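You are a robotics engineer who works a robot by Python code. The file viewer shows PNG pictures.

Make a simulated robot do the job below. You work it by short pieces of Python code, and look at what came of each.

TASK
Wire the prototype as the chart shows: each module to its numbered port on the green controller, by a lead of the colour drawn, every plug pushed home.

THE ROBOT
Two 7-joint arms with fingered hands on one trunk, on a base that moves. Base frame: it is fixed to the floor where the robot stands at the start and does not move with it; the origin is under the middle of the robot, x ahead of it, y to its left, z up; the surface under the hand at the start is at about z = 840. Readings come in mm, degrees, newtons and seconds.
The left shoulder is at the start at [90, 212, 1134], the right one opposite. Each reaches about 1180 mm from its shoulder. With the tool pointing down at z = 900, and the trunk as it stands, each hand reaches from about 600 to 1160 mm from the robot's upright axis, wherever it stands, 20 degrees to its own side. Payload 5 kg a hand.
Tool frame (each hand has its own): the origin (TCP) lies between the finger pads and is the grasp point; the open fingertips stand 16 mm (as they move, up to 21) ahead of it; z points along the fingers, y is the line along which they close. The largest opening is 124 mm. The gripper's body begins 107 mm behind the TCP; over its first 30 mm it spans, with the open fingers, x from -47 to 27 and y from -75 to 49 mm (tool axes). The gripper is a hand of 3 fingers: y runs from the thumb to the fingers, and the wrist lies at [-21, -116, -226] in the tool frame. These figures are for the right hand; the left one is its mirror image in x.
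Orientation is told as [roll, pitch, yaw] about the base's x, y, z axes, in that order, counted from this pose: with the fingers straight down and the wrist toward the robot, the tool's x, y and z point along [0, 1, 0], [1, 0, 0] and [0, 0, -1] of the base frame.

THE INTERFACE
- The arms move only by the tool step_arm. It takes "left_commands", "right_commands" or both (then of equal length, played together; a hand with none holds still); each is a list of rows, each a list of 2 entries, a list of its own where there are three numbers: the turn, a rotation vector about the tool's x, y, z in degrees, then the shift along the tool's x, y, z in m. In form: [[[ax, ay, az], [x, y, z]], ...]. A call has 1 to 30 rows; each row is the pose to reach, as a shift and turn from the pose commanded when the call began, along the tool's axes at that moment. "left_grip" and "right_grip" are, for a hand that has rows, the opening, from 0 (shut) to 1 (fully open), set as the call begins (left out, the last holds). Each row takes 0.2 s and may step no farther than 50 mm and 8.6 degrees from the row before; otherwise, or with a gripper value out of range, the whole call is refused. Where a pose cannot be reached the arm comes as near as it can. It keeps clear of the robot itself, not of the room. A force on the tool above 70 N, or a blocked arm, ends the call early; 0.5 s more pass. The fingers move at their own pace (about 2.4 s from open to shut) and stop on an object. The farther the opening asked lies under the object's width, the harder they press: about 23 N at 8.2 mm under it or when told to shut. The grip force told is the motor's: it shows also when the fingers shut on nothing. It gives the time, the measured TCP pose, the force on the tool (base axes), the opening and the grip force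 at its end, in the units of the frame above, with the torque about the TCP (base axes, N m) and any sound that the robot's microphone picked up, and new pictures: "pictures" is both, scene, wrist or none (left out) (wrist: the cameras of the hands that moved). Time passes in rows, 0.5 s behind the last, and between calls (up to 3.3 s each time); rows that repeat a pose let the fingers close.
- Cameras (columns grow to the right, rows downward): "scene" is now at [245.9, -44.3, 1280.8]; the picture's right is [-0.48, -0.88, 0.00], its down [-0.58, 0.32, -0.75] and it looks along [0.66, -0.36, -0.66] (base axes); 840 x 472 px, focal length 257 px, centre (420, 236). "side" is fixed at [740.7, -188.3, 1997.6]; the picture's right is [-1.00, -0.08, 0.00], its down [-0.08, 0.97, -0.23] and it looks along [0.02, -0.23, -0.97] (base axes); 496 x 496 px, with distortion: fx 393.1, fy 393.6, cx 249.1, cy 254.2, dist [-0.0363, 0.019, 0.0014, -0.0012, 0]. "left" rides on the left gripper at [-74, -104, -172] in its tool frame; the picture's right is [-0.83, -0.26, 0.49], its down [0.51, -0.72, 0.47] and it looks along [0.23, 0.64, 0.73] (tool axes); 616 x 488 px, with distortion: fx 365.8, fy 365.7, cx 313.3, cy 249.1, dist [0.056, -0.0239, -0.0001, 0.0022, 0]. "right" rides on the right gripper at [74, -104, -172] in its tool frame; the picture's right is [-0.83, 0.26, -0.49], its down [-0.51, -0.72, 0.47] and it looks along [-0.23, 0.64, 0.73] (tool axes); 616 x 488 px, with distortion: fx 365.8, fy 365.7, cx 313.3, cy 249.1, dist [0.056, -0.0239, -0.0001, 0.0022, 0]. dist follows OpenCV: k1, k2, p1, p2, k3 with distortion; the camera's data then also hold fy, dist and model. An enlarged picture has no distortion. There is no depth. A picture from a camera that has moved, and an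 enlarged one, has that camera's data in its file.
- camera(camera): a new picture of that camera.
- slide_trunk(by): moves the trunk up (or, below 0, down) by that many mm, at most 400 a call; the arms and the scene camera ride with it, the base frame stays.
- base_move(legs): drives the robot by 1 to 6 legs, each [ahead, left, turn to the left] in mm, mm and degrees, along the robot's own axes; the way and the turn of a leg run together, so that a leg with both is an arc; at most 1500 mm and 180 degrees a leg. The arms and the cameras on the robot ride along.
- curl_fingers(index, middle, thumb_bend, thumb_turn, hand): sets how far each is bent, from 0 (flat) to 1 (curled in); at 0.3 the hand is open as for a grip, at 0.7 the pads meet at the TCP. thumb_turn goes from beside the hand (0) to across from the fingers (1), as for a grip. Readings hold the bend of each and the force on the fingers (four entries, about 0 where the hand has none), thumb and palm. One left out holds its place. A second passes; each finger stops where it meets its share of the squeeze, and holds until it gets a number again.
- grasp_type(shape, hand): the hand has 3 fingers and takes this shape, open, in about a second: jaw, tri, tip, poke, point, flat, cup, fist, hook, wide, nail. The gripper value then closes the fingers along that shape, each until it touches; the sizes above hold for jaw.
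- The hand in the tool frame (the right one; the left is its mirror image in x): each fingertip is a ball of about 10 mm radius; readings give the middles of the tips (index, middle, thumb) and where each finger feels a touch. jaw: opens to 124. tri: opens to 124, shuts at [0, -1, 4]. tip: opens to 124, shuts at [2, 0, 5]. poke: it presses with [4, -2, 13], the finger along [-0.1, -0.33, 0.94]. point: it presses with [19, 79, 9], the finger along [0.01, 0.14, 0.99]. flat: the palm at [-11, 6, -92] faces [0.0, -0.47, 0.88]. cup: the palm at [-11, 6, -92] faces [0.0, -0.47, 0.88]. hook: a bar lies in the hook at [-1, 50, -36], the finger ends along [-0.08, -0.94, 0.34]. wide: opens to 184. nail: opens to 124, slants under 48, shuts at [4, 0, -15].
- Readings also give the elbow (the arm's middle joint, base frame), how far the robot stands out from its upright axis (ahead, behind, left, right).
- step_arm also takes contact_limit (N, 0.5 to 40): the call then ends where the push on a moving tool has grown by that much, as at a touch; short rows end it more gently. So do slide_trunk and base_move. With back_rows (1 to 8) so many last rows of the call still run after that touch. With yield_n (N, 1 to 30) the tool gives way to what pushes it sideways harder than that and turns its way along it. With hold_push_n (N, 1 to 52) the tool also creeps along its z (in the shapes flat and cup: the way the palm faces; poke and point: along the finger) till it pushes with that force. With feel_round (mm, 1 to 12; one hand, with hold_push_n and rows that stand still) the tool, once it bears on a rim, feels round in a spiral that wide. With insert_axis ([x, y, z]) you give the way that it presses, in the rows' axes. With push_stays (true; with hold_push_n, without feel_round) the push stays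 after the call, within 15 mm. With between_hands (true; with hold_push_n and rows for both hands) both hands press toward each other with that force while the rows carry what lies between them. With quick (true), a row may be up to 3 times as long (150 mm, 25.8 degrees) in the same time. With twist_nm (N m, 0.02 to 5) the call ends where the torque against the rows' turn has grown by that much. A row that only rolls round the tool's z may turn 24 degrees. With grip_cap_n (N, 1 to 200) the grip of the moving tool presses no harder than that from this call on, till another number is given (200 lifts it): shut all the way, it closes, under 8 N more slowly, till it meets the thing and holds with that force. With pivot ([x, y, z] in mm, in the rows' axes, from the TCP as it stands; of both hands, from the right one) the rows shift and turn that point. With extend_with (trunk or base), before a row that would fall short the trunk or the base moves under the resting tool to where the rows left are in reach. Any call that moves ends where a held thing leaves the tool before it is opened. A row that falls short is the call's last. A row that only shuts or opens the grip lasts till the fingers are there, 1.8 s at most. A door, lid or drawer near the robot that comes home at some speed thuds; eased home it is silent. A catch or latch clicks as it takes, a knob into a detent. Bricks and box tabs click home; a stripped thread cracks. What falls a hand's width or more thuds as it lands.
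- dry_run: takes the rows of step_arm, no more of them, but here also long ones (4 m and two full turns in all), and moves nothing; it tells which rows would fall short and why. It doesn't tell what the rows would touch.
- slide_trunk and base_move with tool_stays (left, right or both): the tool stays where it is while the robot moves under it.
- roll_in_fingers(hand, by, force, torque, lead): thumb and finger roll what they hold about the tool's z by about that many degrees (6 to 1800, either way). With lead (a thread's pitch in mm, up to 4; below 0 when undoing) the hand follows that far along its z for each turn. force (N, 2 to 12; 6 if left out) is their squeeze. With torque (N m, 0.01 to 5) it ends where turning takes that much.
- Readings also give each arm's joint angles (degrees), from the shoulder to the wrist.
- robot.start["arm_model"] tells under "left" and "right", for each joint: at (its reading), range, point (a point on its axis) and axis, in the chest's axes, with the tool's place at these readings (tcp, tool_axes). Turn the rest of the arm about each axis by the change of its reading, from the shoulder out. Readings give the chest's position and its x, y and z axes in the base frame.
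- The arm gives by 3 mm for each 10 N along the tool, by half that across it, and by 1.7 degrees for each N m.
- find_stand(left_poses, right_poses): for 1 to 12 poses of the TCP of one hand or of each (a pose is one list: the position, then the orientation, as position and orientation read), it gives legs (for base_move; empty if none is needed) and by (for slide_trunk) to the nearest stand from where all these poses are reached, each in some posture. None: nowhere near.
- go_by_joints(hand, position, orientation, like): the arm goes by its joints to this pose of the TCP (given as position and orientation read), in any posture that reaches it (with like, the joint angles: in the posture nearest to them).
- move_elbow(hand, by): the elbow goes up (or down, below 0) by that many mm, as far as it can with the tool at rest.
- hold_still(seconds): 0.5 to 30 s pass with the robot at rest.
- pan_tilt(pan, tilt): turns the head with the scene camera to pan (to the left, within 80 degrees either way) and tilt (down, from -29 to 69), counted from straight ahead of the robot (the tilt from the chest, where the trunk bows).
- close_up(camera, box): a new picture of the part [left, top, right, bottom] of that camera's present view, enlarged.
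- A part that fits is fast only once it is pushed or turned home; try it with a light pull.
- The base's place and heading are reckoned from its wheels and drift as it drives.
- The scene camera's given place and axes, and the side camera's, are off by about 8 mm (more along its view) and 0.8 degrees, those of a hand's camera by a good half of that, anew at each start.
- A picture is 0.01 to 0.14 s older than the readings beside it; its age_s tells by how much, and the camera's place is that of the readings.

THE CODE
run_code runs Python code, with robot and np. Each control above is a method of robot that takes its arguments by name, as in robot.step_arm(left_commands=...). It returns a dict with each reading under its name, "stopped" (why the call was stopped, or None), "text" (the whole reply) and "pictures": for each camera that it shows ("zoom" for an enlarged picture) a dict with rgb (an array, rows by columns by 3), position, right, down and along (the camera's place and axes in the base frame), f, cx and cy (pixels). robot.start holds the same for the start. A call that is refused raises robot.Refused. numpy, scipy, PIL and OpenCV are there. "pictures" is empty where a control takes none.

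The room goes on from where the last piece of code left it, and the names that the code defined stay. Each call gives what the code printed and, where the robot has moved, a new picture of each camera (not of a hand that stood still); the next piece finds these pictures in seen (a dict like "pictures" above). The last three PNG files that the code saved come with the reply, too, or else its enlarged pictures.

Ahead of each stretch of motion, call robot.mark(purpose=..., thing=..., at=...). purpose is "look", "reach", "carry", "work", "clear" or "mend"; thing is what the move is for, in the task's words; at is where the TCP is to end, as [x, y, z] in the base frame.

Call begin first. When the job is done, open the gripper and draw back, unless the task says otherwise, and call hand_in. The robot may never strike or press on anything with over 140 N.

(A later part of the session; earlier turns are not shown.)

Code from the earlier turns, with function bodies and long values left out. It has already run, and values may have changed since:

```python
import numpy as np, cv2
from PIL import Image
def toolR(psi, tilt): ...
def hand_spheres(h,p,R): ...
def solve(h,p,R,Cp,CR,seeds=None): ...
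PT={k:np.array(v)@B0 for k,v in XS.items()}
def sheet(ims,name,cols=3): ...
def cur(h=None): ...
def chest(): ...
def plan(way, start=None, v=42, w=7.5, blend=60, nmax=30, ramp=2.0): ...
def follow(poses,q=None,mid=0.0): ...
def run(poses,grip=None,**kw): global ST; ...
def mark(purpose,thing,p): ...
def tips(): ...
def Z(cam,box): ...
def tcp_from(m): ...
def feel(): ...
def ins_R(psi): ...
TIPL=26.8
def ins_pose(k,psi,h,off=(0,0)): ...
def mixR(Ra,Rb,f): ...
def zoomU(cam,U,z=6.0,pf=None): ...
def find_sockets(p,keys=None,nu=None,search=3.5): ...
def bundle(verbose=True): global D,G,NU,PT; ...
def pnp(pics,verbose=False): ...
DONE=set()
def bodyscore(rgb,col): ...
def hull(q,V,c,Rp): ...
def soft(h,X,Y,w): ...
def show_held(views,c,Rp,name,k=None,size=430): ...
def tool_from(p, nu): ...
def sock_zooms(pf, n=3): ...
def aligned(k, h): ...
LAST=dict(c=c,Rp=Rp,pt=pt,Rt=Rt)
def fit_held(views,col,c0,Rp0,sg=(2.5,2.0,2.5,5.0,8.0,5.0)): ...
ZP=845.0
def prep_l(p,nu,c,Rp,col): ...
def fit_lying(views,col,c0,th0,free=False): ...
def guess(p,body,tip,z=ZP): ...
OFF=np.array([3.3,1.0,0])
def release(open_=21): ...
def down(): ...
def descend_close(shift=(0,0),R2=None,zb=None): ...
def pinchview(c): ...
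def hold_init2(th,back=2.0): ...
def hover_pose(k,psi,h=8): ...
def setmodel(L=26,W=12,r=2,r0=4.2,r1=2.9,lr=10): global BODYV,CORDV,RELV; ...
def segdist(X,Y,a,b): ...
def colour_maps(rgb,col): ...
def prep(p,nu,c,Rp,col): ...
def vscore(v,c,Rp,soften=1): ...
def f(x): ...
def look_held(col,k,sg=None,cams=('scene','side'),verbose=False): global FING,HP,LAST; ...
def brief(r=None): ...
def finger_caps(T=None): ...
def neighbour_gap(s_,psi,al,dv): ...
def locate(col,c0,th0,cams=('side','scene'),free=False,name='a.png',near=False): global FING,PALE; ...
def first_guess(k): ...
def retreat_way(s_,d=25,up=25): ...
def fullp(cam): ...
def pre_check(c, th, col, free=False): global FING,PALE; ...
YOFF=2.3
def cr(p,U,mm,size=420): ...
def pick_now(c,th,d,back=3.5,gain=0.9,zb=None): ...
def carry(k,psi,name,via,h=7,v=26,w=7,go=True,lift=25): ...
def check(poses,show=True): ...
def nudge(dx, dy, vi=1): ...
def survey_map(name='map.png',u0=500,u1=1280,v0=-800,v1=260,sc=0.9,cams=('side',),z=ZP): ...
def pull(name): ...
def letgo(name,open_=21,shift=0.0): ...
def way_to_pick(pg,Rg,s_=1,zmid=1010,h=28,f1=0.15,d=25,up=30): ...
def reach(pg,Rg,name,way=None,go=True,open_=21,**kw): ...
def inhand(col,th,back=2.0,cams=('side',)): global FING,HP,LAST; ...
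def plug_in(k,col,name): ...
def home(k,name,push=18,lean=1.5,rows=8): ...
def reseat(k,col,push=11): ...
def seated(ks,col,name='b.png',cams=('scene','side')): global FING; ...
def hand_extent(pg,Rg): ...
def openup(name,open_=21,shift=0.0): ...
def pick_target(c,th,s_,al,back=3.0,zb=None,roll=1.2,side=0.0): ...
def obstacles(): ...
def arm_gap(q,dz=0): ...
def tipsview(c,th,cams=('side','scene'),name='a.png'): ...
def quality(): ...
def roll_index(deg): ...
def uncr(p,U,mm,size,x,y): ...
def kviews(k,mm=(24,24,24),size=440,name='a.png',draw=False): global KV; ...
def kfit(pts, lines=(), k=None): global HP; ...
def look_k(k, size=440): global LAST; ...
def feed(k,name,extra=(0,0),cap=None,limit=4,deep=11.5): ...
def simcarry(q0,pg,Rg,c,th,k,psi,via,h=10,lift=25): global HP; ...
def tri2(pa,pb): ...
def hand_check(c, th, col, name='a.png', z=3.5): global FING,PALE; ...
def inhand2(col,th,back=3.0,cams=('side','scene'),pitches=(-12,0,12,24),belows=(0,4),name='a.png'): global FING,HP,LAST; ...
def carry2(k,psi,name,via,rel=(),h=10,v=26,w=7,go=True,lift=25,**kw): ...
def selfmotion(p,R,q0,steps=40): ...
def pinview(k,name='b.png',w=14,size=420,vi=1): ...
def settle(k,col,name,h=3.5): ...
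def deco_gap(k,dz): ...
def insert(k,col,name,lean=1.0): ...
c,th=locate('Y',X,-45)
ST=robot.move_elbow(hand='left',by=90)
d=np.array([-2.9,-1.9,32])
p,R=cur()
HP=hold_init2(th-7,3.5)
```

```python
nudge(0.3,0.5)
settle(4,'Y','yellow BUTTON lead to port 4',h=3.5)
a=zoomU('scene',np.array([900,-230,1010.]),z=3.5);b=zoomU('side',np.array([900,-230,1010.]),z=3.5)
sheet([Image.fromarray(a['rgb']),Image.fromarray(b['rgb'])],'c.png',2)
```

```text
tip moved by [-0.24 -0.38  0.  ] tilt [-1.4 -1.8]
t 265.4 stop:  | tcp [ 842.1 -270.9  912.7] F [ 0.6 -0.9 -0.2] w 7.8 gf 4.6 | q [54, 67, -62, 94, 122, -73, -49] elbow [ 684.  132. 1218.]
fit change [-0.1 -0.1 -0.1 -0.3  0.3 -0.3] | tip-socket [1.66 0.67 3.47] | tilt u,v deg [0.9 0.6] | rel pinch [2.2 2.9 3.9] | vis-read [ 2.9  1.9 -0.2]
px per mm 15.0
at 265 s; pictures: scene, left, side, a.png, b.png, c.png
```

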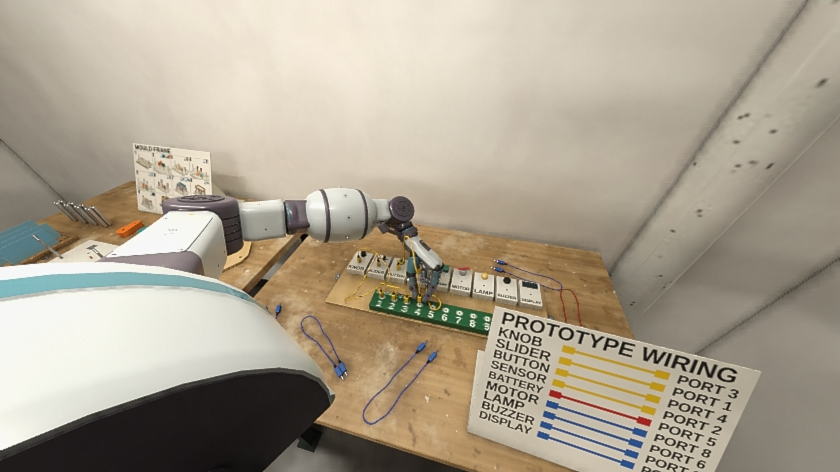

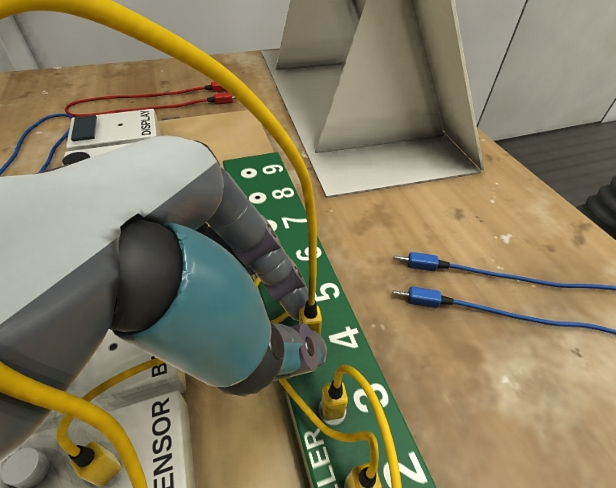

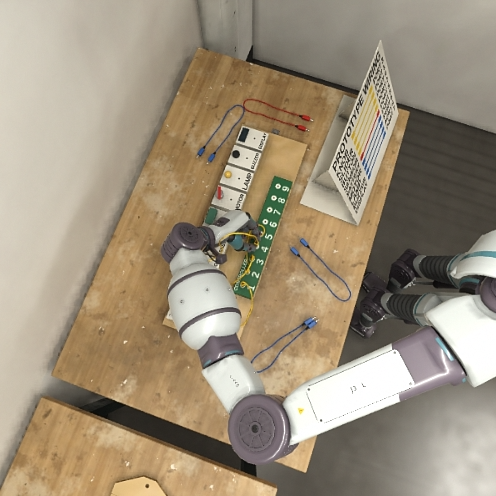

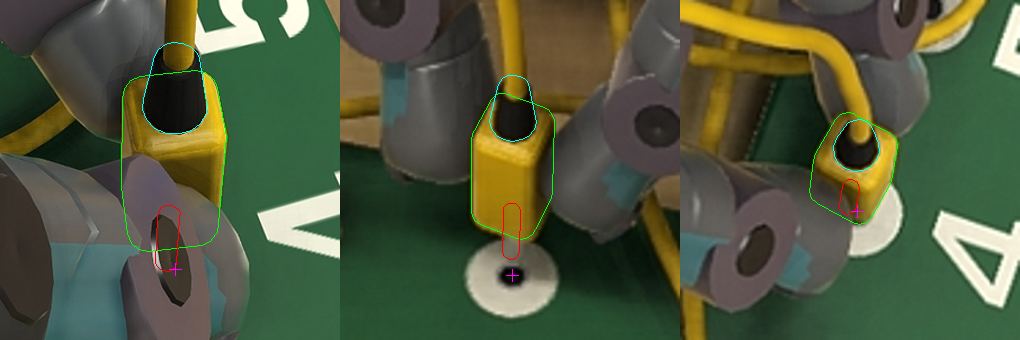

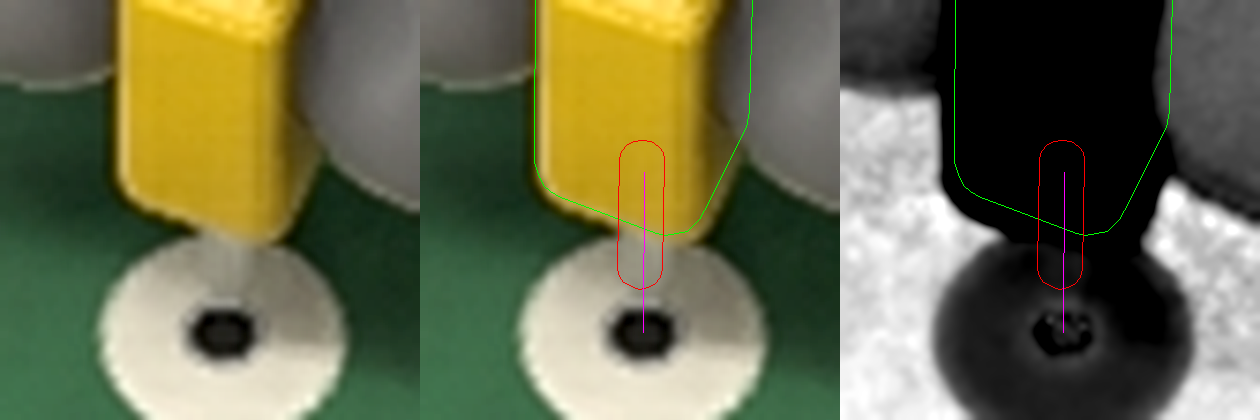

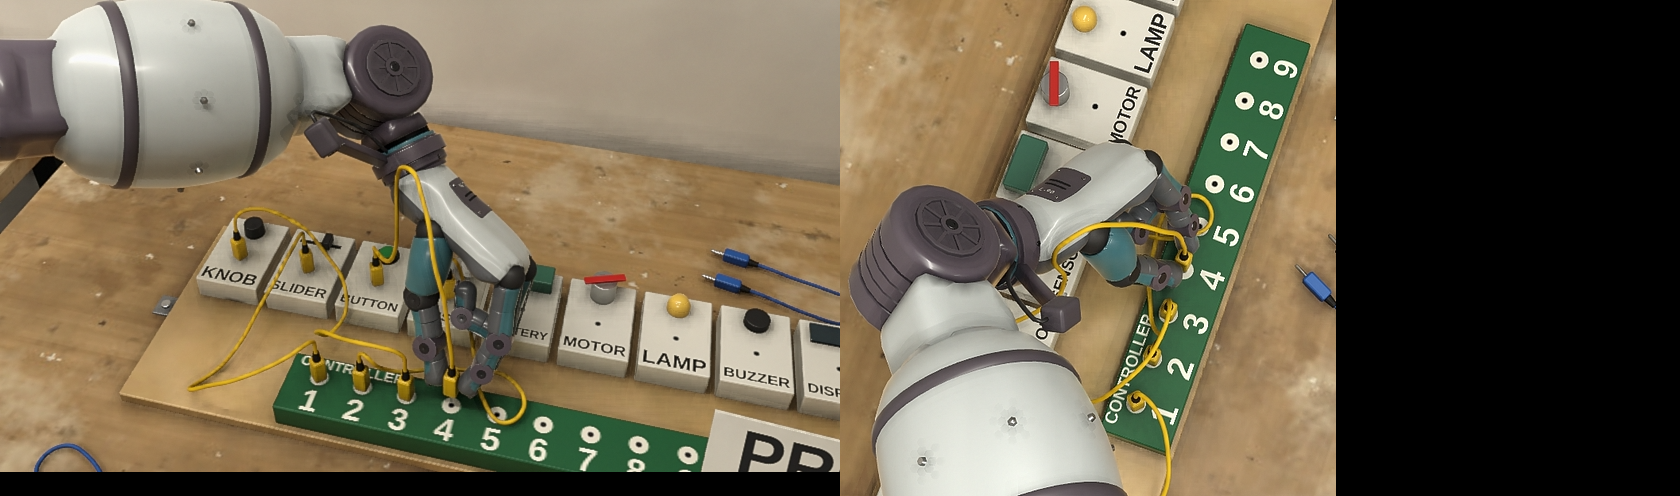

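```python
nudge(0.35,0.6)
insert(4,'Y','yellow plug into port 4')
```

```text
tip moved by [-0.3  -0.43  0.  ] tilt [0.6 0.2]
t 268.6 stop:  | tcp [ 841.8 -271.3  900.8] F [0.1 0.3 2. ] w 9.3 gf 2.5 | q [53, 67, -62, 92, 122, -73, -50] elbow [ 681.  129. 1214.]
depth about 8.4
fit change [-5.3 -0.6 -1.   2.5 -3.7  1.4] | tip-socket [-0.06  0.65 -3.49] | tilt u,v deg [-3.7 -0.2] | rel pinch [-2.6  2.2  2.9] | vis-read [ 2.6  2.3 -0.7]
px per mm 15.5
at 269 s; pictures: scene, left, side, a.png, b.png
```

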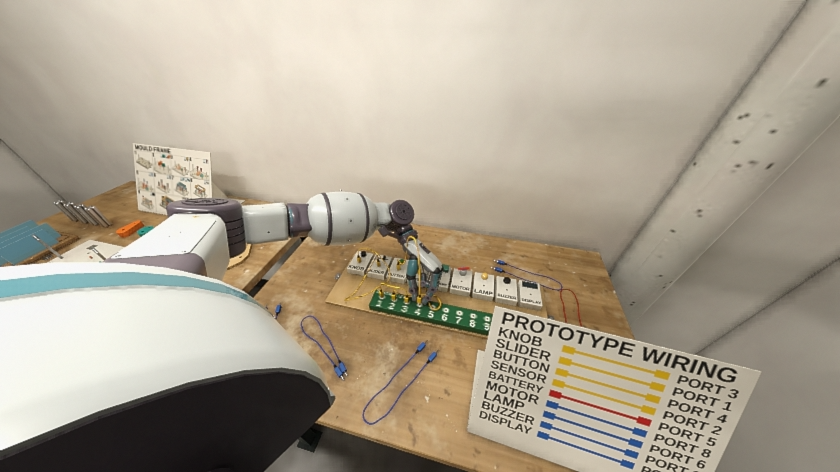

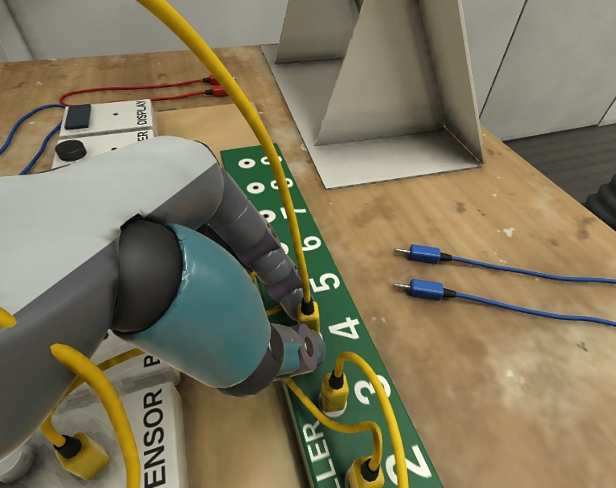

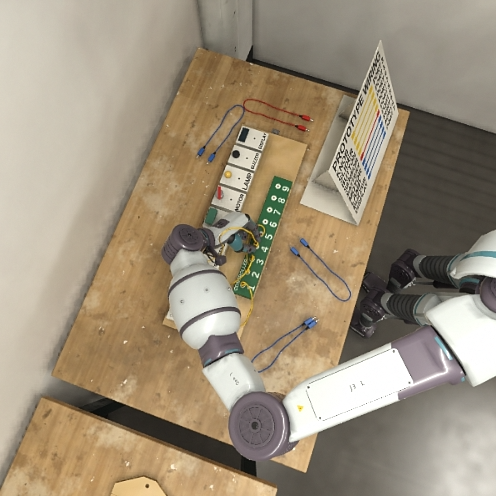

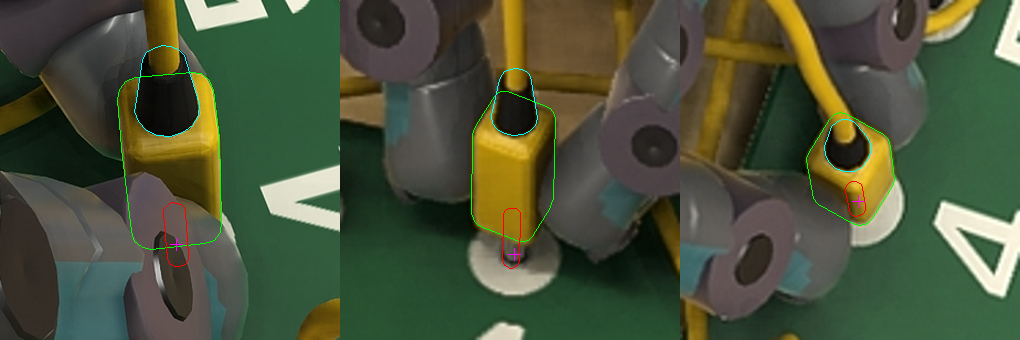

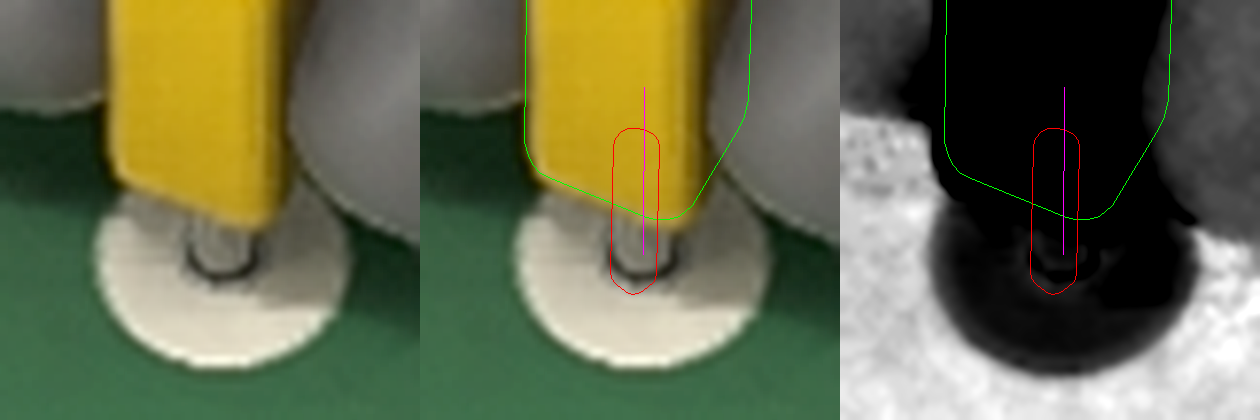

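```python
p,R=cur();mark('work','yellow plug into port 4',p+[-1,0,-4])
ps=[(p+[-0.25*i,0,-1.0*max(0,i-1)],R) for i in range(1,7)]
run(ps,grip=0.0,contact_limit=6,grip_cap_n=14);feel();look_held('Y',4)
```

```text
t 270.2 stop:  | tcp [ 840.2 -269.9  897.3] F [0.6 0.3 4.8] w 8.2 gf 14.1 | q [53, 66, -62, 92, 122, -72, -50] elbow [ 679.  125. 1211.]
tips [[-3.6, 11.5, 4.0], [12.9, -3.1, -71.2], [1.2, -12.1, 2.8]] z [np.float64(896.0), np.float64(894.2)] forces [13.2, 0.0, 0.1, 0.1, 13.6, 0.0] touch [[-1.7, 6.3, 3.4], None, [0.3, -4.4, 4.0]]
fit change [-0.4  0.3  0.   3.3  2.8 -0.4] | tip-socket [-0.12  0.48 -7.11] | tilt u,v deg [-0.8 -0.4] | rel pinch [-2.6  3.1  3. ] | vis-read [ 2.7  1.  -1.2]
at 270 s; pictures: scene, left, side, a.png
```

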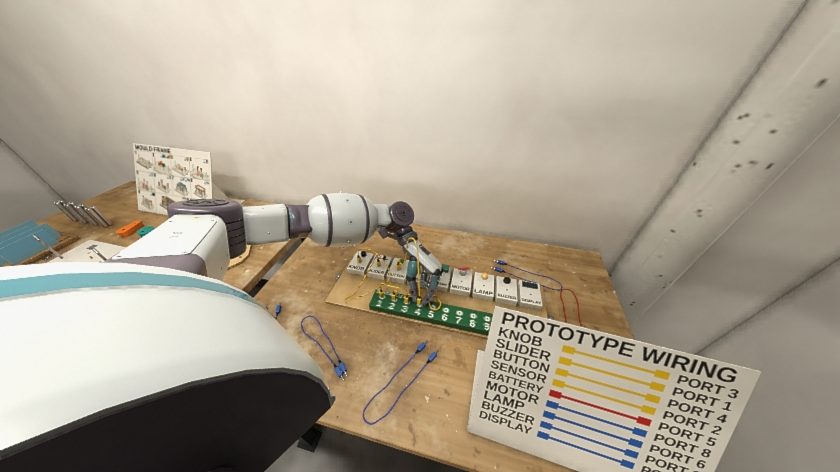

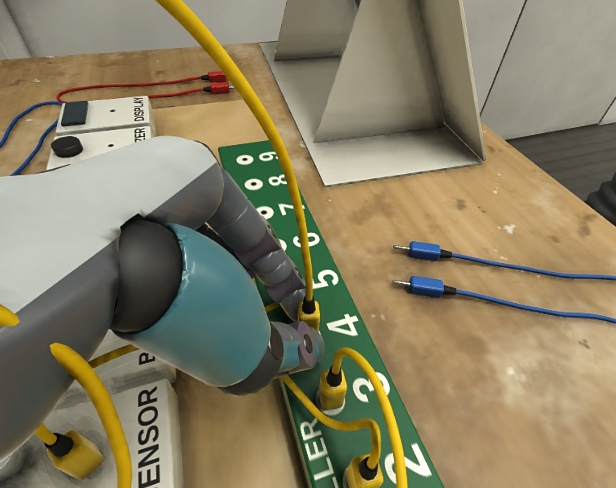

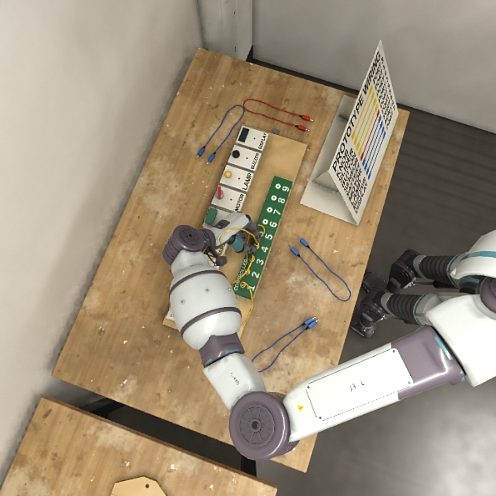

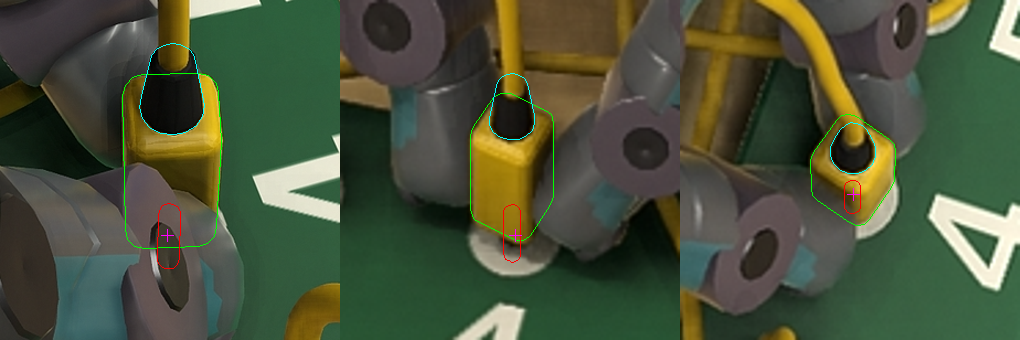

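```python
def regrip(k,name,above=3.8,open_=16):
    global HP
    p,R=cur();T=tips();pt,Rt,c,Rp=LAST['pt'],LAST['Rt'],LAST['c'],LAST['Rp'];dep=-(c+TIPL*Rp[:,0]-PT[k])[2]
    g=pt+Rt@((T[0]+T[2])/2+[0,YOFF,0]);c=PT[k]+[0,0,TIPL-dep];sh=c+[0,0,above]-g
    n=Rt@(T[0]-T[2]);n/=np.linalg.norm(n);sh=sh-n*(sh@n);print('shift',sh.round(1))
    mark('work',name,p+sh);F=max(0,ST['left_wrist_force'][2])*0.3
    run([(p+[0,0,F*0.7],R),(p+[0,0,F],R)]+[(p+sh*f+[0,0,F*(1-f)],R) for f in(0.4,0.85,1)],grip=open_/124)
    p,R=cur();run([(p,R)]*3,grip=0.0,grip_cap_n=200);feel()
    HP=(Rt.T@(c-pt-sh),HP[1])
regrip(4,'yellow plug into port 4')
tip=look_held('Y',4)
if tip[2]<-5 and abs(np.degrees(LAST['Rp'][:2,0])).max()<4:
    snap=home(4,'yellow plug into port 4',lean=0.01,rows=7);tip=look_held('Y',4)
    if snap and tip[2]<-12.4: DONE.add(4)
print(DONE)
```

```text
shift [-3.3  1.4  6.3]
t 272.9 stop:  | tcp [ 837.4 -269.7  900.8] F [ 0.3 -0.8  0.1] w 14.1 gf 0.1 | q [53, 67, -62, 93, 122, -72, -50] elbow [ 680.  128. 1213.]
t 274.4 stop:  | tcp [ 837.3 -269.2  900.5] F [-0.6  1.8  0.2] w 12.3 gf 23.9 | q [53, 67, -62, 93, 122, -72, -50] elbow [ 680.  128. 1213.]
tips [[-3.2, 15.4, 4.4], [11.3, -4.0, -67.9], [-0.3, -10.1, 1.8]] z [np.float64(898.6), np.float64(899.1)] forces [19.2, 0.0, 0.0, 0.0, 19.9, 0.0] touch [[-1.2, 9.6, 3.3], None, [-0.8, -4.0, 3.7]]
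fit change [-2.8  0.  -0.  -0.1 -0.2 -3.5] | tip-socket [-0.22  0.57 -6.87] | tilt u,v deg [0. 3.] | rel pinch [ 1.3  1.3 -0.3] | vis-read [ 2.1  0.9 -0.7]
t 276.0 stop:  | tcp [ 837.8 -270.5  893.2] F [ 0.4  2.2 18. ] w 12.8 gf 22.8 | q [52, 66, -62, 92, 122, -72, -51] elbow [ 680.  126. 1206.]
    heard: snap
pressed 7.3 snap True
tips [[-3.2, 15.4, 4.4], [11.9, -3.1, -71.0], [-1.8, -11.4, 1.9]] z [np.float64(891.4), np.float64(892.5)] forces [20.7, 0.0, 0.1, 0.0, 31.4, 0.0] touch [[-1.7, 9.2, 3.3], None, [0.2, -6.6, 6.5]]
fit change [-0.3  0.9  0.8 -2.4 -0.8  0. ] | tip-socket [ -0.11   0.59 -13.03] | tilt u,v deg [-0.8  3.1] | rel pinch [ 1.4  2.7 -0.1] | vis-read [3.1 2.8 0.2]
{1, 2, 3, 'button', 4, 'sensor', 'knob', 'slider'}
at 276 s; pictures: scene, left, side, a.png
```

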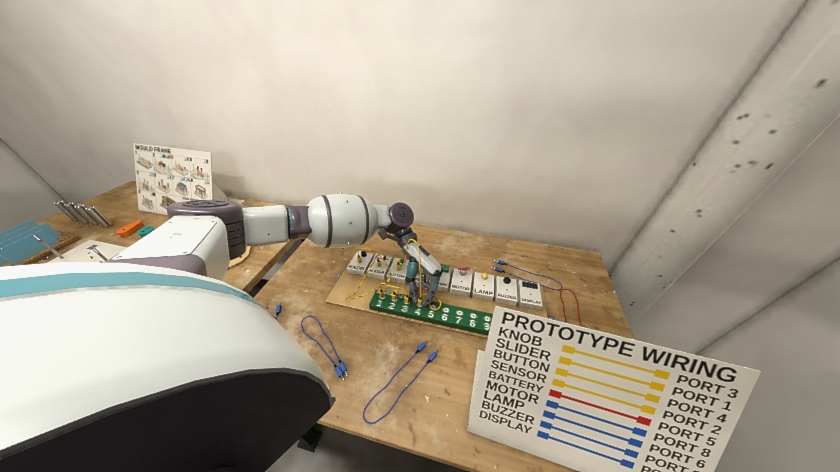

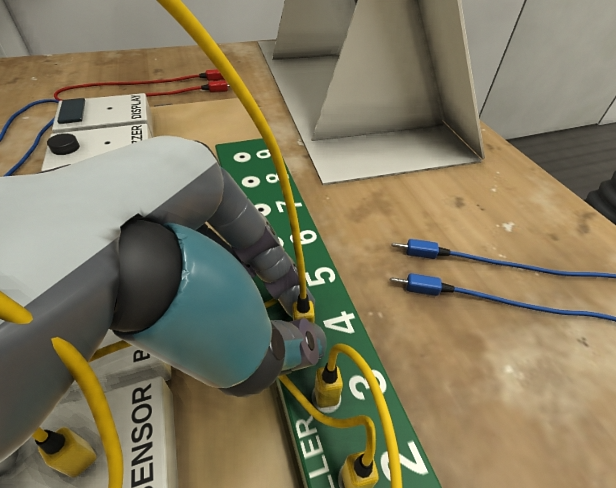

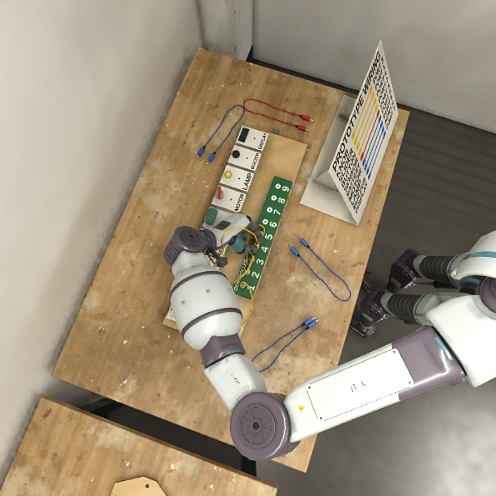

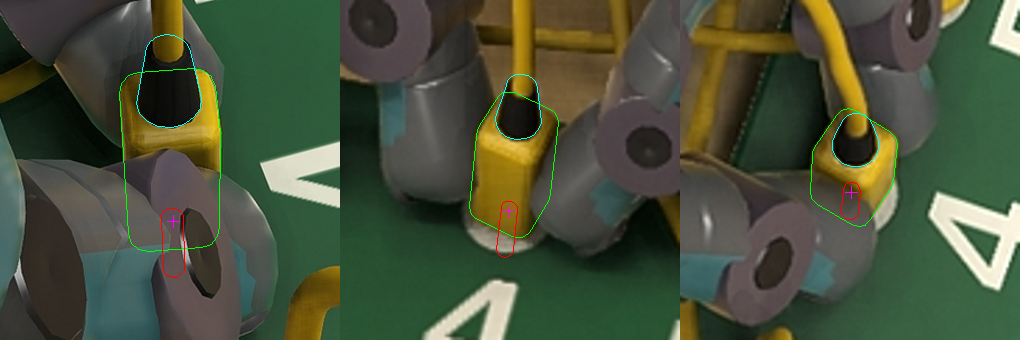

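```python
for s_,al in((1,57),(-1,52)):
    print('s',s_,[(psi,round(neighbour_gap(s_,psi,al,40)),round(neighbour_gap(s_,psi,al,-40))) for psi in(-140,-130,-120,-110,-100,-90,-75,-60,-45,-30,-15,0)])
a=zoomU('side',np.array([1000,-690,845.]),z=3);Image.fromarray(a['rgb']).save('c.png')
Be1=locate('B',np.array([1111,-518,ZP]),80,name='a.png');Be2=locate('B',np.array([1071,-510,ZP]),83,name='b.png')
def modgap(pg,Rg):
    S,r=hand_spheres('left',pg+OFF,Rg);g=[]
    for s,rr in zip(S,r):
        e=np.maximum(0,[max(919-s[0],s[0]-1016),max(-633-s[1],s[1]-10),s[2]-880]);g.append(np.linalg.norm(e)-rr)
        e=np.maximum(0,[max(808-s[0],s[0]-862),max(-510-s[1],s[1]+120),s[2]-878]);g.append(np.linalg.norm(e)-rr)
    O,ro=obstacles();g.append((np.linalg.norm(S[:,None]-O[None],axis=2)-r[:,None]-ro[None]).min());return round(min(g))
def options(c,th,s_,al,sks):
    Cp,CR=chest()
    for sk in sks:
        pg,Rg=pick_target(c,th+sk,s_,al,back=3.3)
        print(sk,'module gap',modgap(pg,Rg),'cam',(pg+Rg@[-74,-104,-172]).round(),[(round(a[0]),np.round(a[2]).tolist(),np.degrees(a[1]).round().astype(int).tolist(),a[3].round().tolist(),arm_gap(a[1])[0]) for a in solve('left',pg,Rg,Cp,CR)[:1]])
options(*Be1,1,57,(-10,-5,0,5,10));options(*Be2,1,57,(0,5,10,15))
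```

```text
s 1 [(-140, 18, -2), (-130, 15, -4), (-120, 13, -4), (-110, 11, -1), (-100, 7, 2), (-90, 2, 5), (-75, -3, 10), (-60, -10, 14), (-45, -11, 17), (-30, -4, 21), (-15, 4, 24), (0, -1, 27)]
s -1 [(-140, -8, 21), (-130, -11, 18), (-120, -9, 16), (-110, -5, 14), (-100, -1, 10), (-90, 2, 6), (-75, 9, 1), (-60, 11, -5), (-45, 14, -8), (-30, 18, -3), (-15, 23, 4), (0, 27, 11)]
plug at [1108.1 -515.   845.1] th 77.6 change [-2.9  3.   0.1 -2.4 -1.2 -0.4]
plug at [1069.1 -506.9  845. ] th 77.6 change [-1.9  3.1  0.  -5.4 -0.8 -0.3]
-10 module gap -4 cam [ 937. -654.  880.] [(30, [48.0, -39.0, 135.0], [47, 7, -37, 67, -40, -82, 17], [653.0, -288.0, 993.0], 87)]
-5 module gap 6 cam [ 949. -668.  880.] [(27, [32.0, -39.0, 131.0], [49, 4, -36, 62, -42, -85, 19], [656.0, -311.0, 1002.0], 86)]
0 module gap 11 cam [ 963. -681.  880.] [(25, [19.0, 3.0, 127.0], [51, 2, -34, 58, -44, -87, 22], [659.0, -334.0, 1013.0], 87)]
5 module gap 16 cam [ 978. -693.  880.] [(23, [11.0, 18.0, 123.0], [53, 0, -33, 52, -46, -89, 25], [664.0, -356.0, 1027.0], 89)]
10 module gap 21 cam [ 994. -703.  880.] [(20, [-6.0, 18.0, 120.0], [56, -3, -31, 46, -47, -91, 28], [671.0, -379.0, 1045.0], 93)]
0 module gap -11 cam [ 924. -673.  880.] [(25, [20.0, -39.0, 166.0], [46, 3, -34, 66, -46, -90, 20], [633.0, -314.0, 986.0], 104)]
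5 module gap -11 cam [ 939. -685.  880.] [(18, [27.0, -37.0, 162.0], [50, 5, -41, 62, 141, 96, -154], [663.0, -316.0, 1009.0], 99)]
10 module gap -11 cam [ 955. -695.  880.] [(20, [-1.0, -37.0, 159.0], [50, -1, -30, 57, -49, -95, 25], [643.0, -355.0, 1009.0], 102)]
15 module gap -8 cam [ 972. -704.  880.] [(17, [-0.0, -37.0, 156.0], [53, -3, -30, 51, -48, -98, 29], [655.0, -372.0, 1027.0], 101)]
at 276 s; pictures: c.png, a.png, b.png
```

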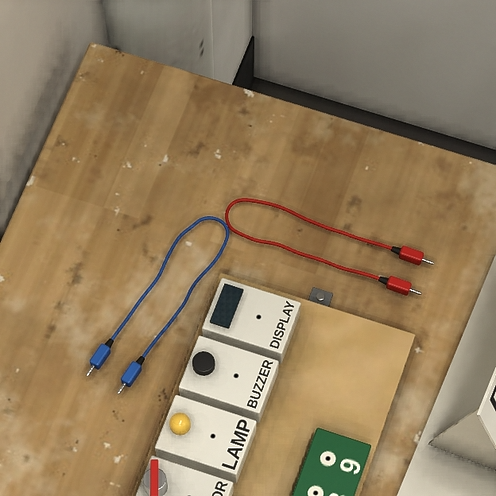

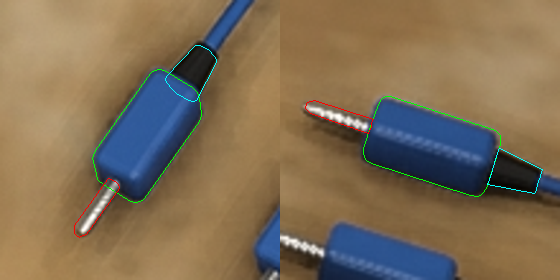

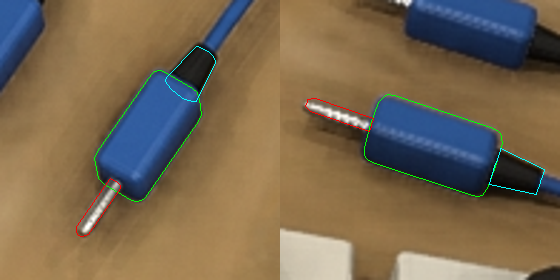

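```python
c,th=Be1;c[2]=ZP
pg,Rg=pick_target(c,th+1,1,57,back=3.3,roll=0.5)
p,R=cur();w0=(retreat_way(1,30,25)[0]+[0,-6,0],R)
way=[w0,(np.array([925,-345,1035.]),mixR(R,Rg,0.12)),(pg+[-15,0,135],mixR(R,Rg,0.9)),(pg+[0,0,55],Rg),(pg+[0,0,26],Rg)]
ps=plan(way,v=32,w=7.5,blend=50,ramp=3);r=check(ps);o=follow(ps+[(pg,Rg)])
print([(round(a[1]),round(a[2][0]),arm_gap(a[4])[0]) for a in o]);print(np.degrees(o[-1][4]).round(),o[-1][5].round())
for a in selfmotion(pg,Rg,o[-1][4],steps=25)[::4]: print(np.degrees(a[1]).round(),a[2].round(),round(a[3]),a[4],round(a[5]))
```

```text
25 rows; model ok True margin 14 arm clr(chart,table,wall) [ 91.  60. 210.] hand clr [167.  15. 127.] end q [ 77.  15. -93.  60.  12. -98.  50.] elbow [ 789. -289. 1169.]
dry: every row is in reach
[(42, 332, 103), (41, 333, 118), (40, 335, 144), (40, 332, 171), (40, 329, 196), (40, 326, 218), (40, 325, 241), (41, 316, 261), (44, 301, 268), (44, 283, 272), (43, 264, 275), (42, 244, 277), (41, 224, 279), (37, 204, 276), (34, 186, 272), (30, 171, 265), (25, 161, 254), (22, 154, 247), (18, 148, 234), (15, 142, 217), (14, 123, 182), (14, 109, 149), (15, 100, 125), (16, 94, 113), (17, 91, 110), (19, 80, 92)]
[ 75.  14. -94.  57.  11. -96.  51.] [ 782. -298. 1156.]
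[  97.    1. -147.   57.   60.  -80.   73.] [ 790. -400. 1298.] 0 115 111
[  94.    5. -137.   57.   51.  -85.   70.] [ 798. -374. 1278.] 10 111 111
[  90.    8. -127.   57.   42.  -89.   66.] [ 802. -349. 1252.] 20 108 106
[  86.   11. -117.   57.   32.  -92.   62.] [ 800. -329. 1224.] 23 104 98
[  81.   13. -107.   57.   23.  -94.   57.] [ 795. -312. 1194.] 21 98 90
[ 77.  14. -96.  57.  13. -96.  52.] [ 785. -301. 1164.] 19 93 82
[ 71.  14. -83.  57.   2. -97.  46.] [ 767. -293. 1127.] 18 88 72
[ 66.  13. -73.  57.  -8. -96.  41.] [ 749. -292. 1098.] 19 85 66
[ 61.  11. -63.  57. -18. -95.  36.] [ 729. -297. 1072.] 20 84 59
[ 57.   8. -53.  57. -27. -93.  31.] [ 706. -306. 1048.] 22 83 49
[ 54.   5. -43.  57. -36. -91.  27.] [ 682. -320. 1028.] 24 85 34
[ 51.   1. -33.  57. -46. -87.  23.] [ 657. -339. 1013.] 24 87 15
at 276 s; pictures: scene, side
```

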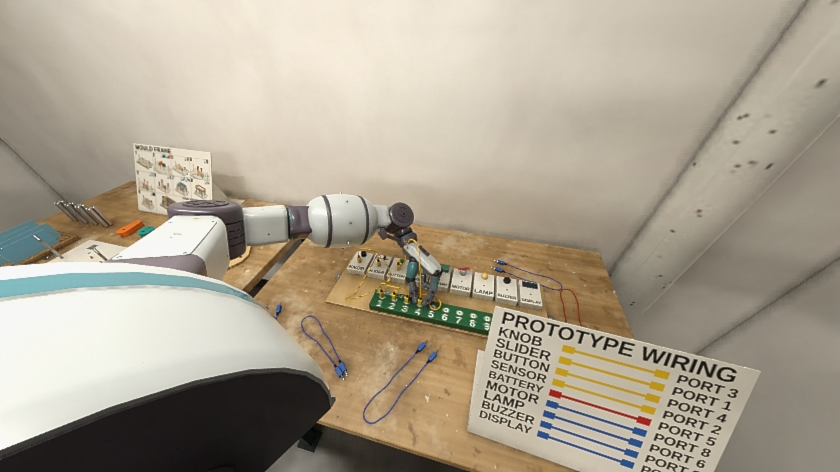

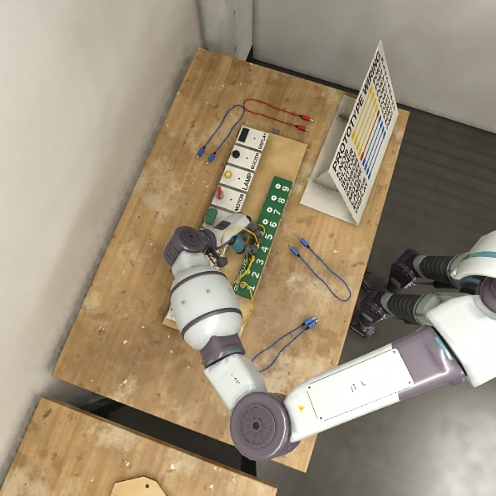

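```python
openup('yellow plug in port 4',open_=18)
p,R=cur();w0=(retreat_way(1,30,20)[0]+[0,-6,0],R)
mark('clear','yellow plug in port 4',np.array([890,-335,985.]))
run(plan([w0,(np.array([890,-335,985.]),mixR(R,Rg,0.04))],v=26,w=7,blend=40,ramp=2))
a=zoomU('scene',np.array([900,-260,990.]),z=3.5);b=zoomU('side',np.array([900,-260,990.]),z=3.5)
sheet([Image.fromarray(a['rgb']),Image.fromarray(b['rgb'])],'c.png',2)
```

```text
t 276.9 stop:  | tcp [ 837.6 -269.   893.8] F [2.  0.4 1.5] w 17.8 gf 0.0 | q [52, 67, -62, 92, 122, -72, -50] elbow [ 680.  129. 1207.]
t 279.0 stop:  | tcp [ 885.1 -331.9  970.7] F [ -9.4  11.  -31.5] w 18.4 gf 0.1 | q [60, 63, -60, 93, 120, -73, -40] elbow [ 708.   97. 1214.]
at 280 s; pictures: scene, left, side, c.png
```

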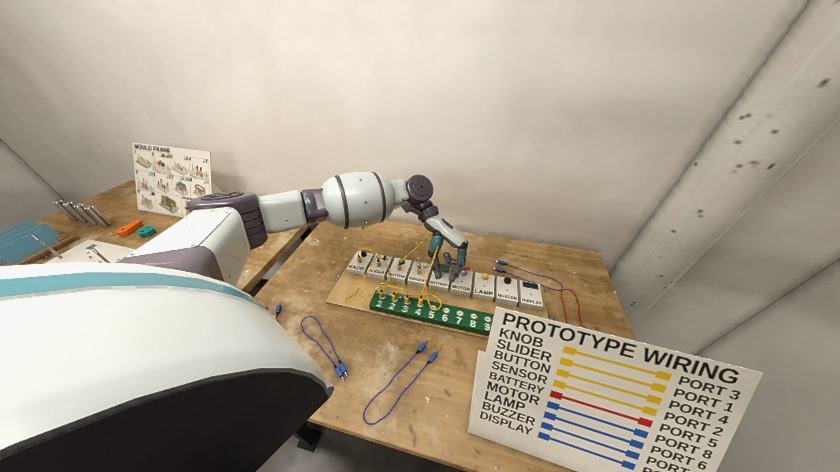

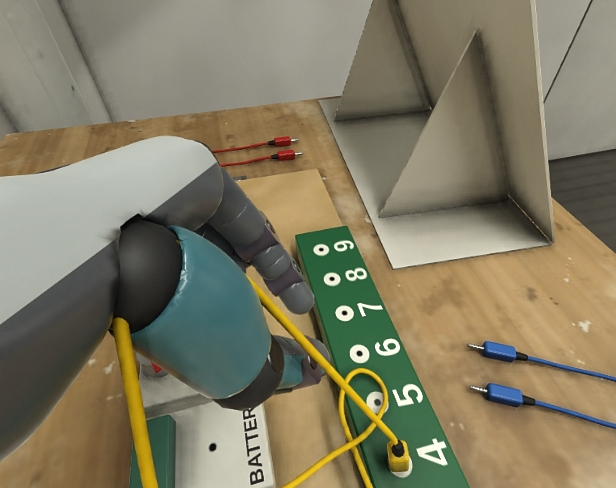

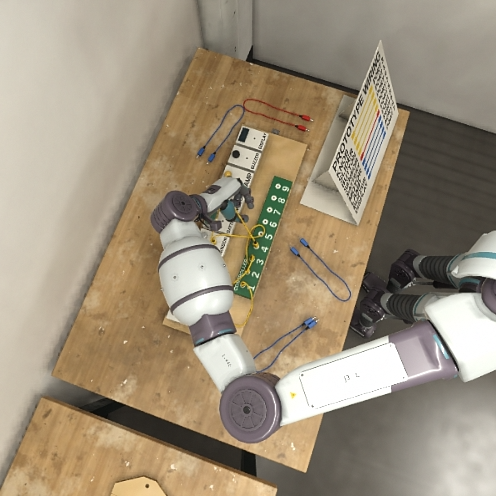

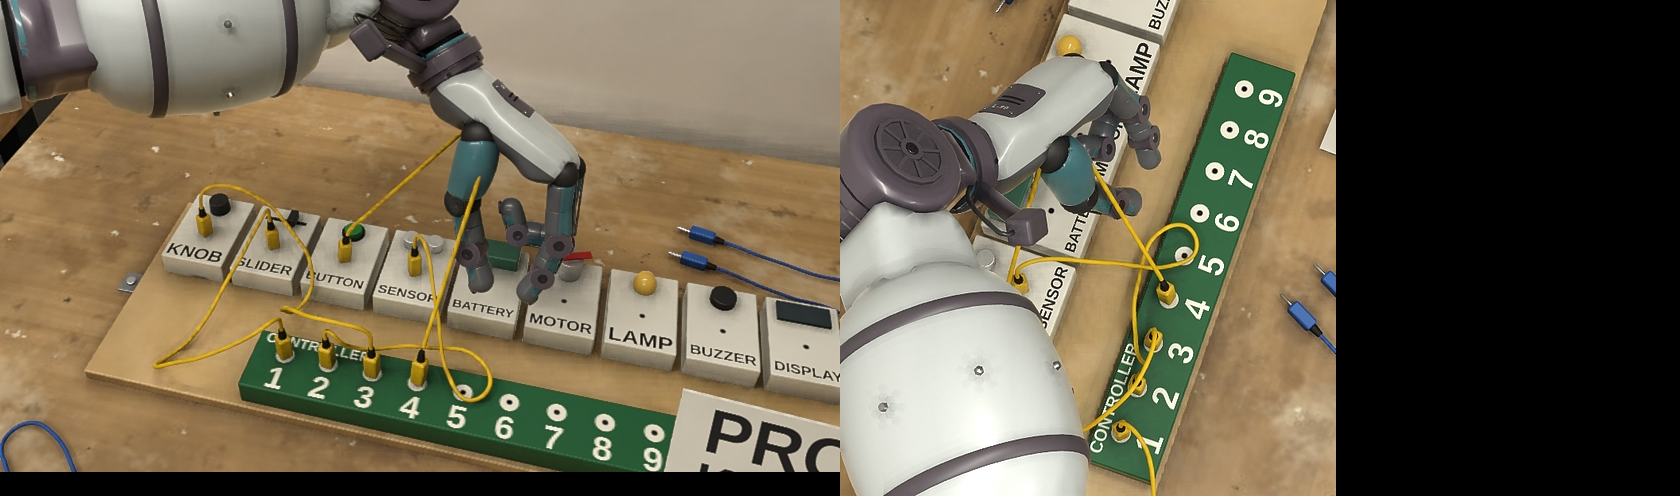

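```python
p,R=cur();X=p+R@np.array([0,-45,-100.])
a=zoomU('scene',X,z=6);b=zoomU('side',X,z=6);h=Z('left',[40,170,340,408])
br=lambda im:Image.fromarray(np.clip((im/255.)**0.7*280,0,255).astype(np.uint8))
br(a['rgb']).save('a.png');br(b['rgb']).resize((800,800),Image.LANCZOS).save('b.png');br(h['rgb']).save('c.png');CA,CB,CH=a,b,h
print(ST['text'][:900])
```

```text
clock: 279.0
left_position: [769.5, -559.7, 970.7]
left_orientation: [-30.5, -1.3, -105.7]
left_wrist_force: [-6.0, 13.2, -31.5]
left_ft_torque: [-2.14, 0.89, 0.78]
left_gripper_width: 18.4
left_finger_force: 0.1
left_shape: tip
left_bend: [0.63, 0.93, 0.64, 1.0]
left_finger forces: [0.1, 0.0, 0.0, 0.0, 0.0, 0.0]
left_fingertips: [[-3.3, 19.7, 4.7], [13.6, -3.4, -56.9], [2.2, -19.5, 3.2]]
left_joint angles: [59.6, 63.0, -59.6, 92.8, 119.5, -73.0, -39.8]
left_elbow: [717.3, -98.1, 1214.5]
right_position: [203.3, -1222.0, 1384.9]
right_orientation: [0.0, -0.3, -40.1]
right_wrist_force: [-0.7, 0.0, -1.3]
right_ft_torque: [0.0, 0.01, 0.05]
right_gripper_width: 123.8
right_finger_force: 0.0
right_shape: jaw
right_bend: [0.3, 0.3, 0.3, 0.97]
right_finger forces: [0.0, 0.0, 0.0, 0.1, 0.0, 0.0]
right_fingertips: [[8.2, 71.1, 4.6], [-15.2, 71.5, 4.6], [-0.1, -73.0, 1.7]]
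right_joint angles: [28.0
at 284 s; pictures: a.png, b.png, c.png
```

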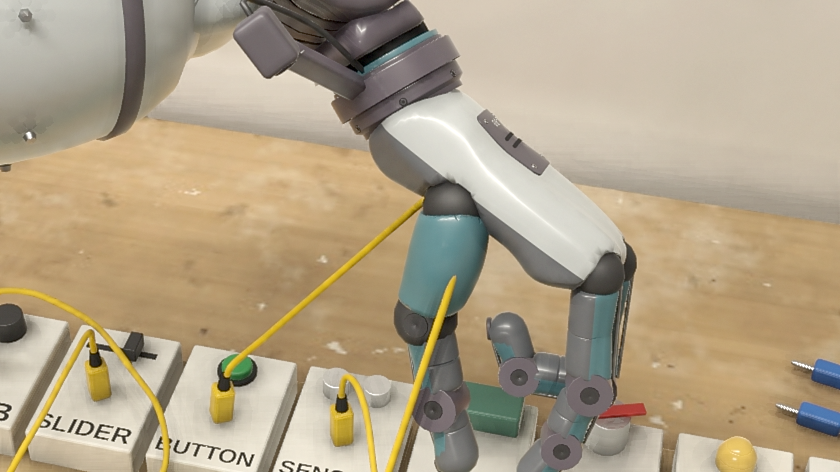

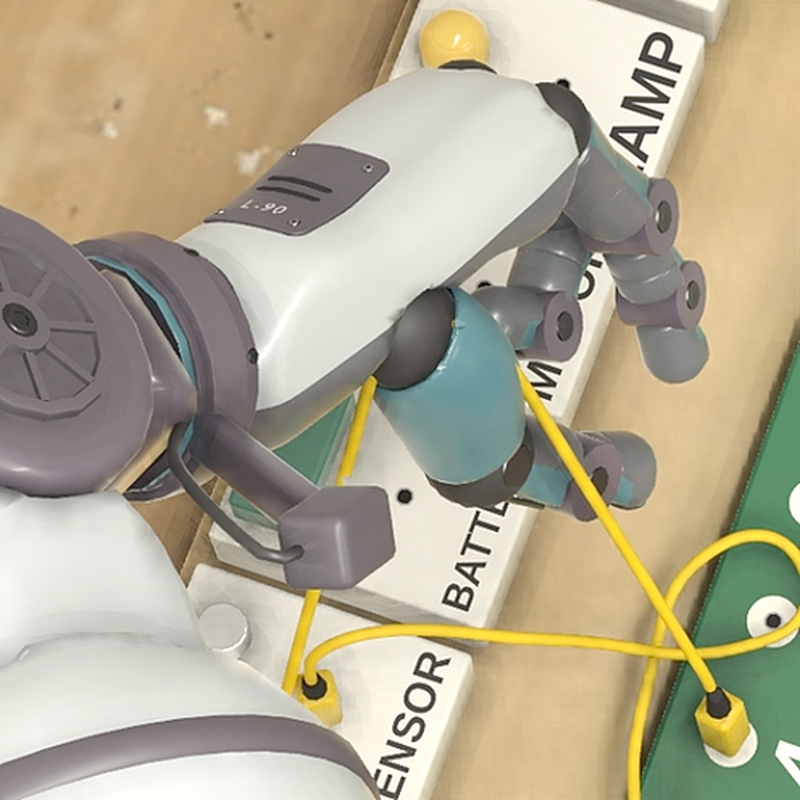

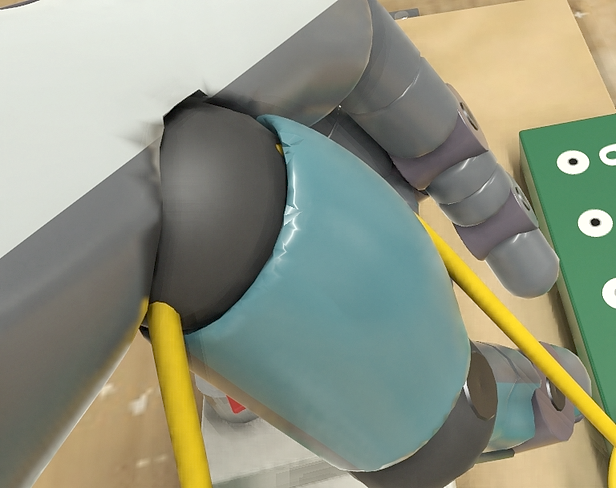

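```python
p,R=cur();ROOT=np.array([-20,-45,-112.]);A1,A2=PT[4]+[0,0,36],PT['button']+[0,0,36]
def span(p,R): X=p+R@ROOT;return np.linalg.norm(X-A1)+np.linalg.norm(X-A2)
print('span now',span(p,R).round(),(p+R@ROOT).round(),R.round(2))
def byroot(X,R): return np.array(X,float)-R@ROOT,R
way=[byroot((925,-258,1072),toolR(-93,-24)),byroot((960,-235,1074),toolR(-98,0)),byroot((985,-232,1058),toolR(-105,24))]
ps=plan(way,v=22,w=6,blend=30,ramp=2);r=check(ps)
print([round(span(*a)) for a in ps]);print([a[0].round().tolist() for a in ps]);print([modgap(*a) for a in ps])
```

```text
span now 390.0 [ 924. -284. 1076.] [[ 0.86  0.01 -0.51]
 [-0.01 -1.   -0.02]
 [-0.51  0.02 -0.86]]
12 rows; model ok True margin 42 arm clr(chart,table,wall) [322. 196. 215.] hand clr [227.  85. 215.] end q [ 55.  70. -55.  98. 100. -47. -76.] elbow [ 680.  144. 1238.]
dry: every row is in reach
[386, 376, 371, 375, 378, 380, 381, 380, 378, 376, 374, 373]
[[887.0, -327.0, 969.0], [892.0, -313.0, 965.0], [905.0, -299.0, 962.0], [924.0, -295.0, 962.0], [942.0, -290.0, 962.0], [961.0, -286.0, 962.0], [978.0, -283.0, 962.0], [992.0, -285.0, 963.0], [1006.0, -288.0, 963.0], [1021.0, -290.0, 963.0], [1031.0, -291.0, 964.0], [1035.0, -292.0, 964.0]]
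[93, 83, 73, 68, 67, 68, 71, 76, 81, 88, 93, 95]
at 288 s; pictures: scene, side
```

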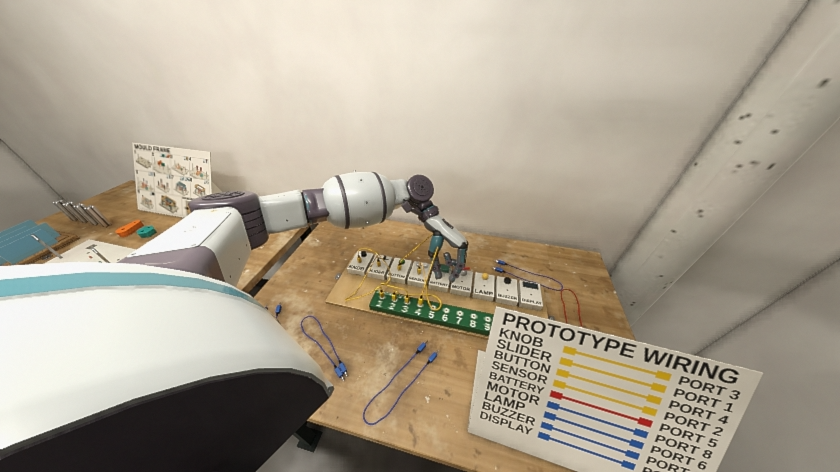

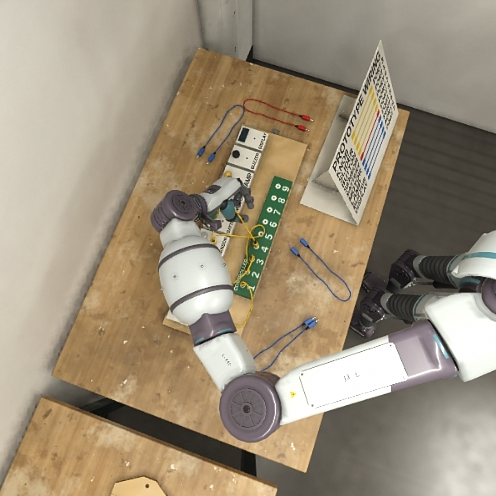

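```python
e=np.array([5,-3,14.3])
way=[byroot(np.array(X)-e,Rr) for X,Rr in(((920,-255,1064),toolR(-93,-25)),((957,-233,1066),toolR(-98,0)),((983,-230,1052),toolR(-105,24)))]
ps=plan(way,v=20,w=6,blend=30,ramp=1.5)
print([round(span(a[0]+e,a[1])) for a in ps])
mark('mend','free the BUTTON cord from the thumb',ps[-1][0]+e);run(ps)
def twoviews(X,z=4,name='c.png'):
    a=zoomU('scene',np.array(X,float),z=z);b=zoomU('side',np.array(X,float),z=z)
    sheet([Image.fromarray(a['rgb']),Image.fromarray(b['rgb'])],name,2)
print(span(*cur()));twoviews([940,-240,1000])
```

```text
[409, 384, 360, 356, 360, 363, 365, 366, 366, 365, 364, 362, 361]
t 291.3 stop:  | tcp [1035.  -292.9  960.9] F [ 0.5  0.1 -0.2] w 16.7 gf 0.1 | q [57, 69, -56, 98, 97, -50, -75] elbow [ 685.  134. 1238.]
375.00836118629866
at 291 s; pictures: scene, left, side, c.png
```

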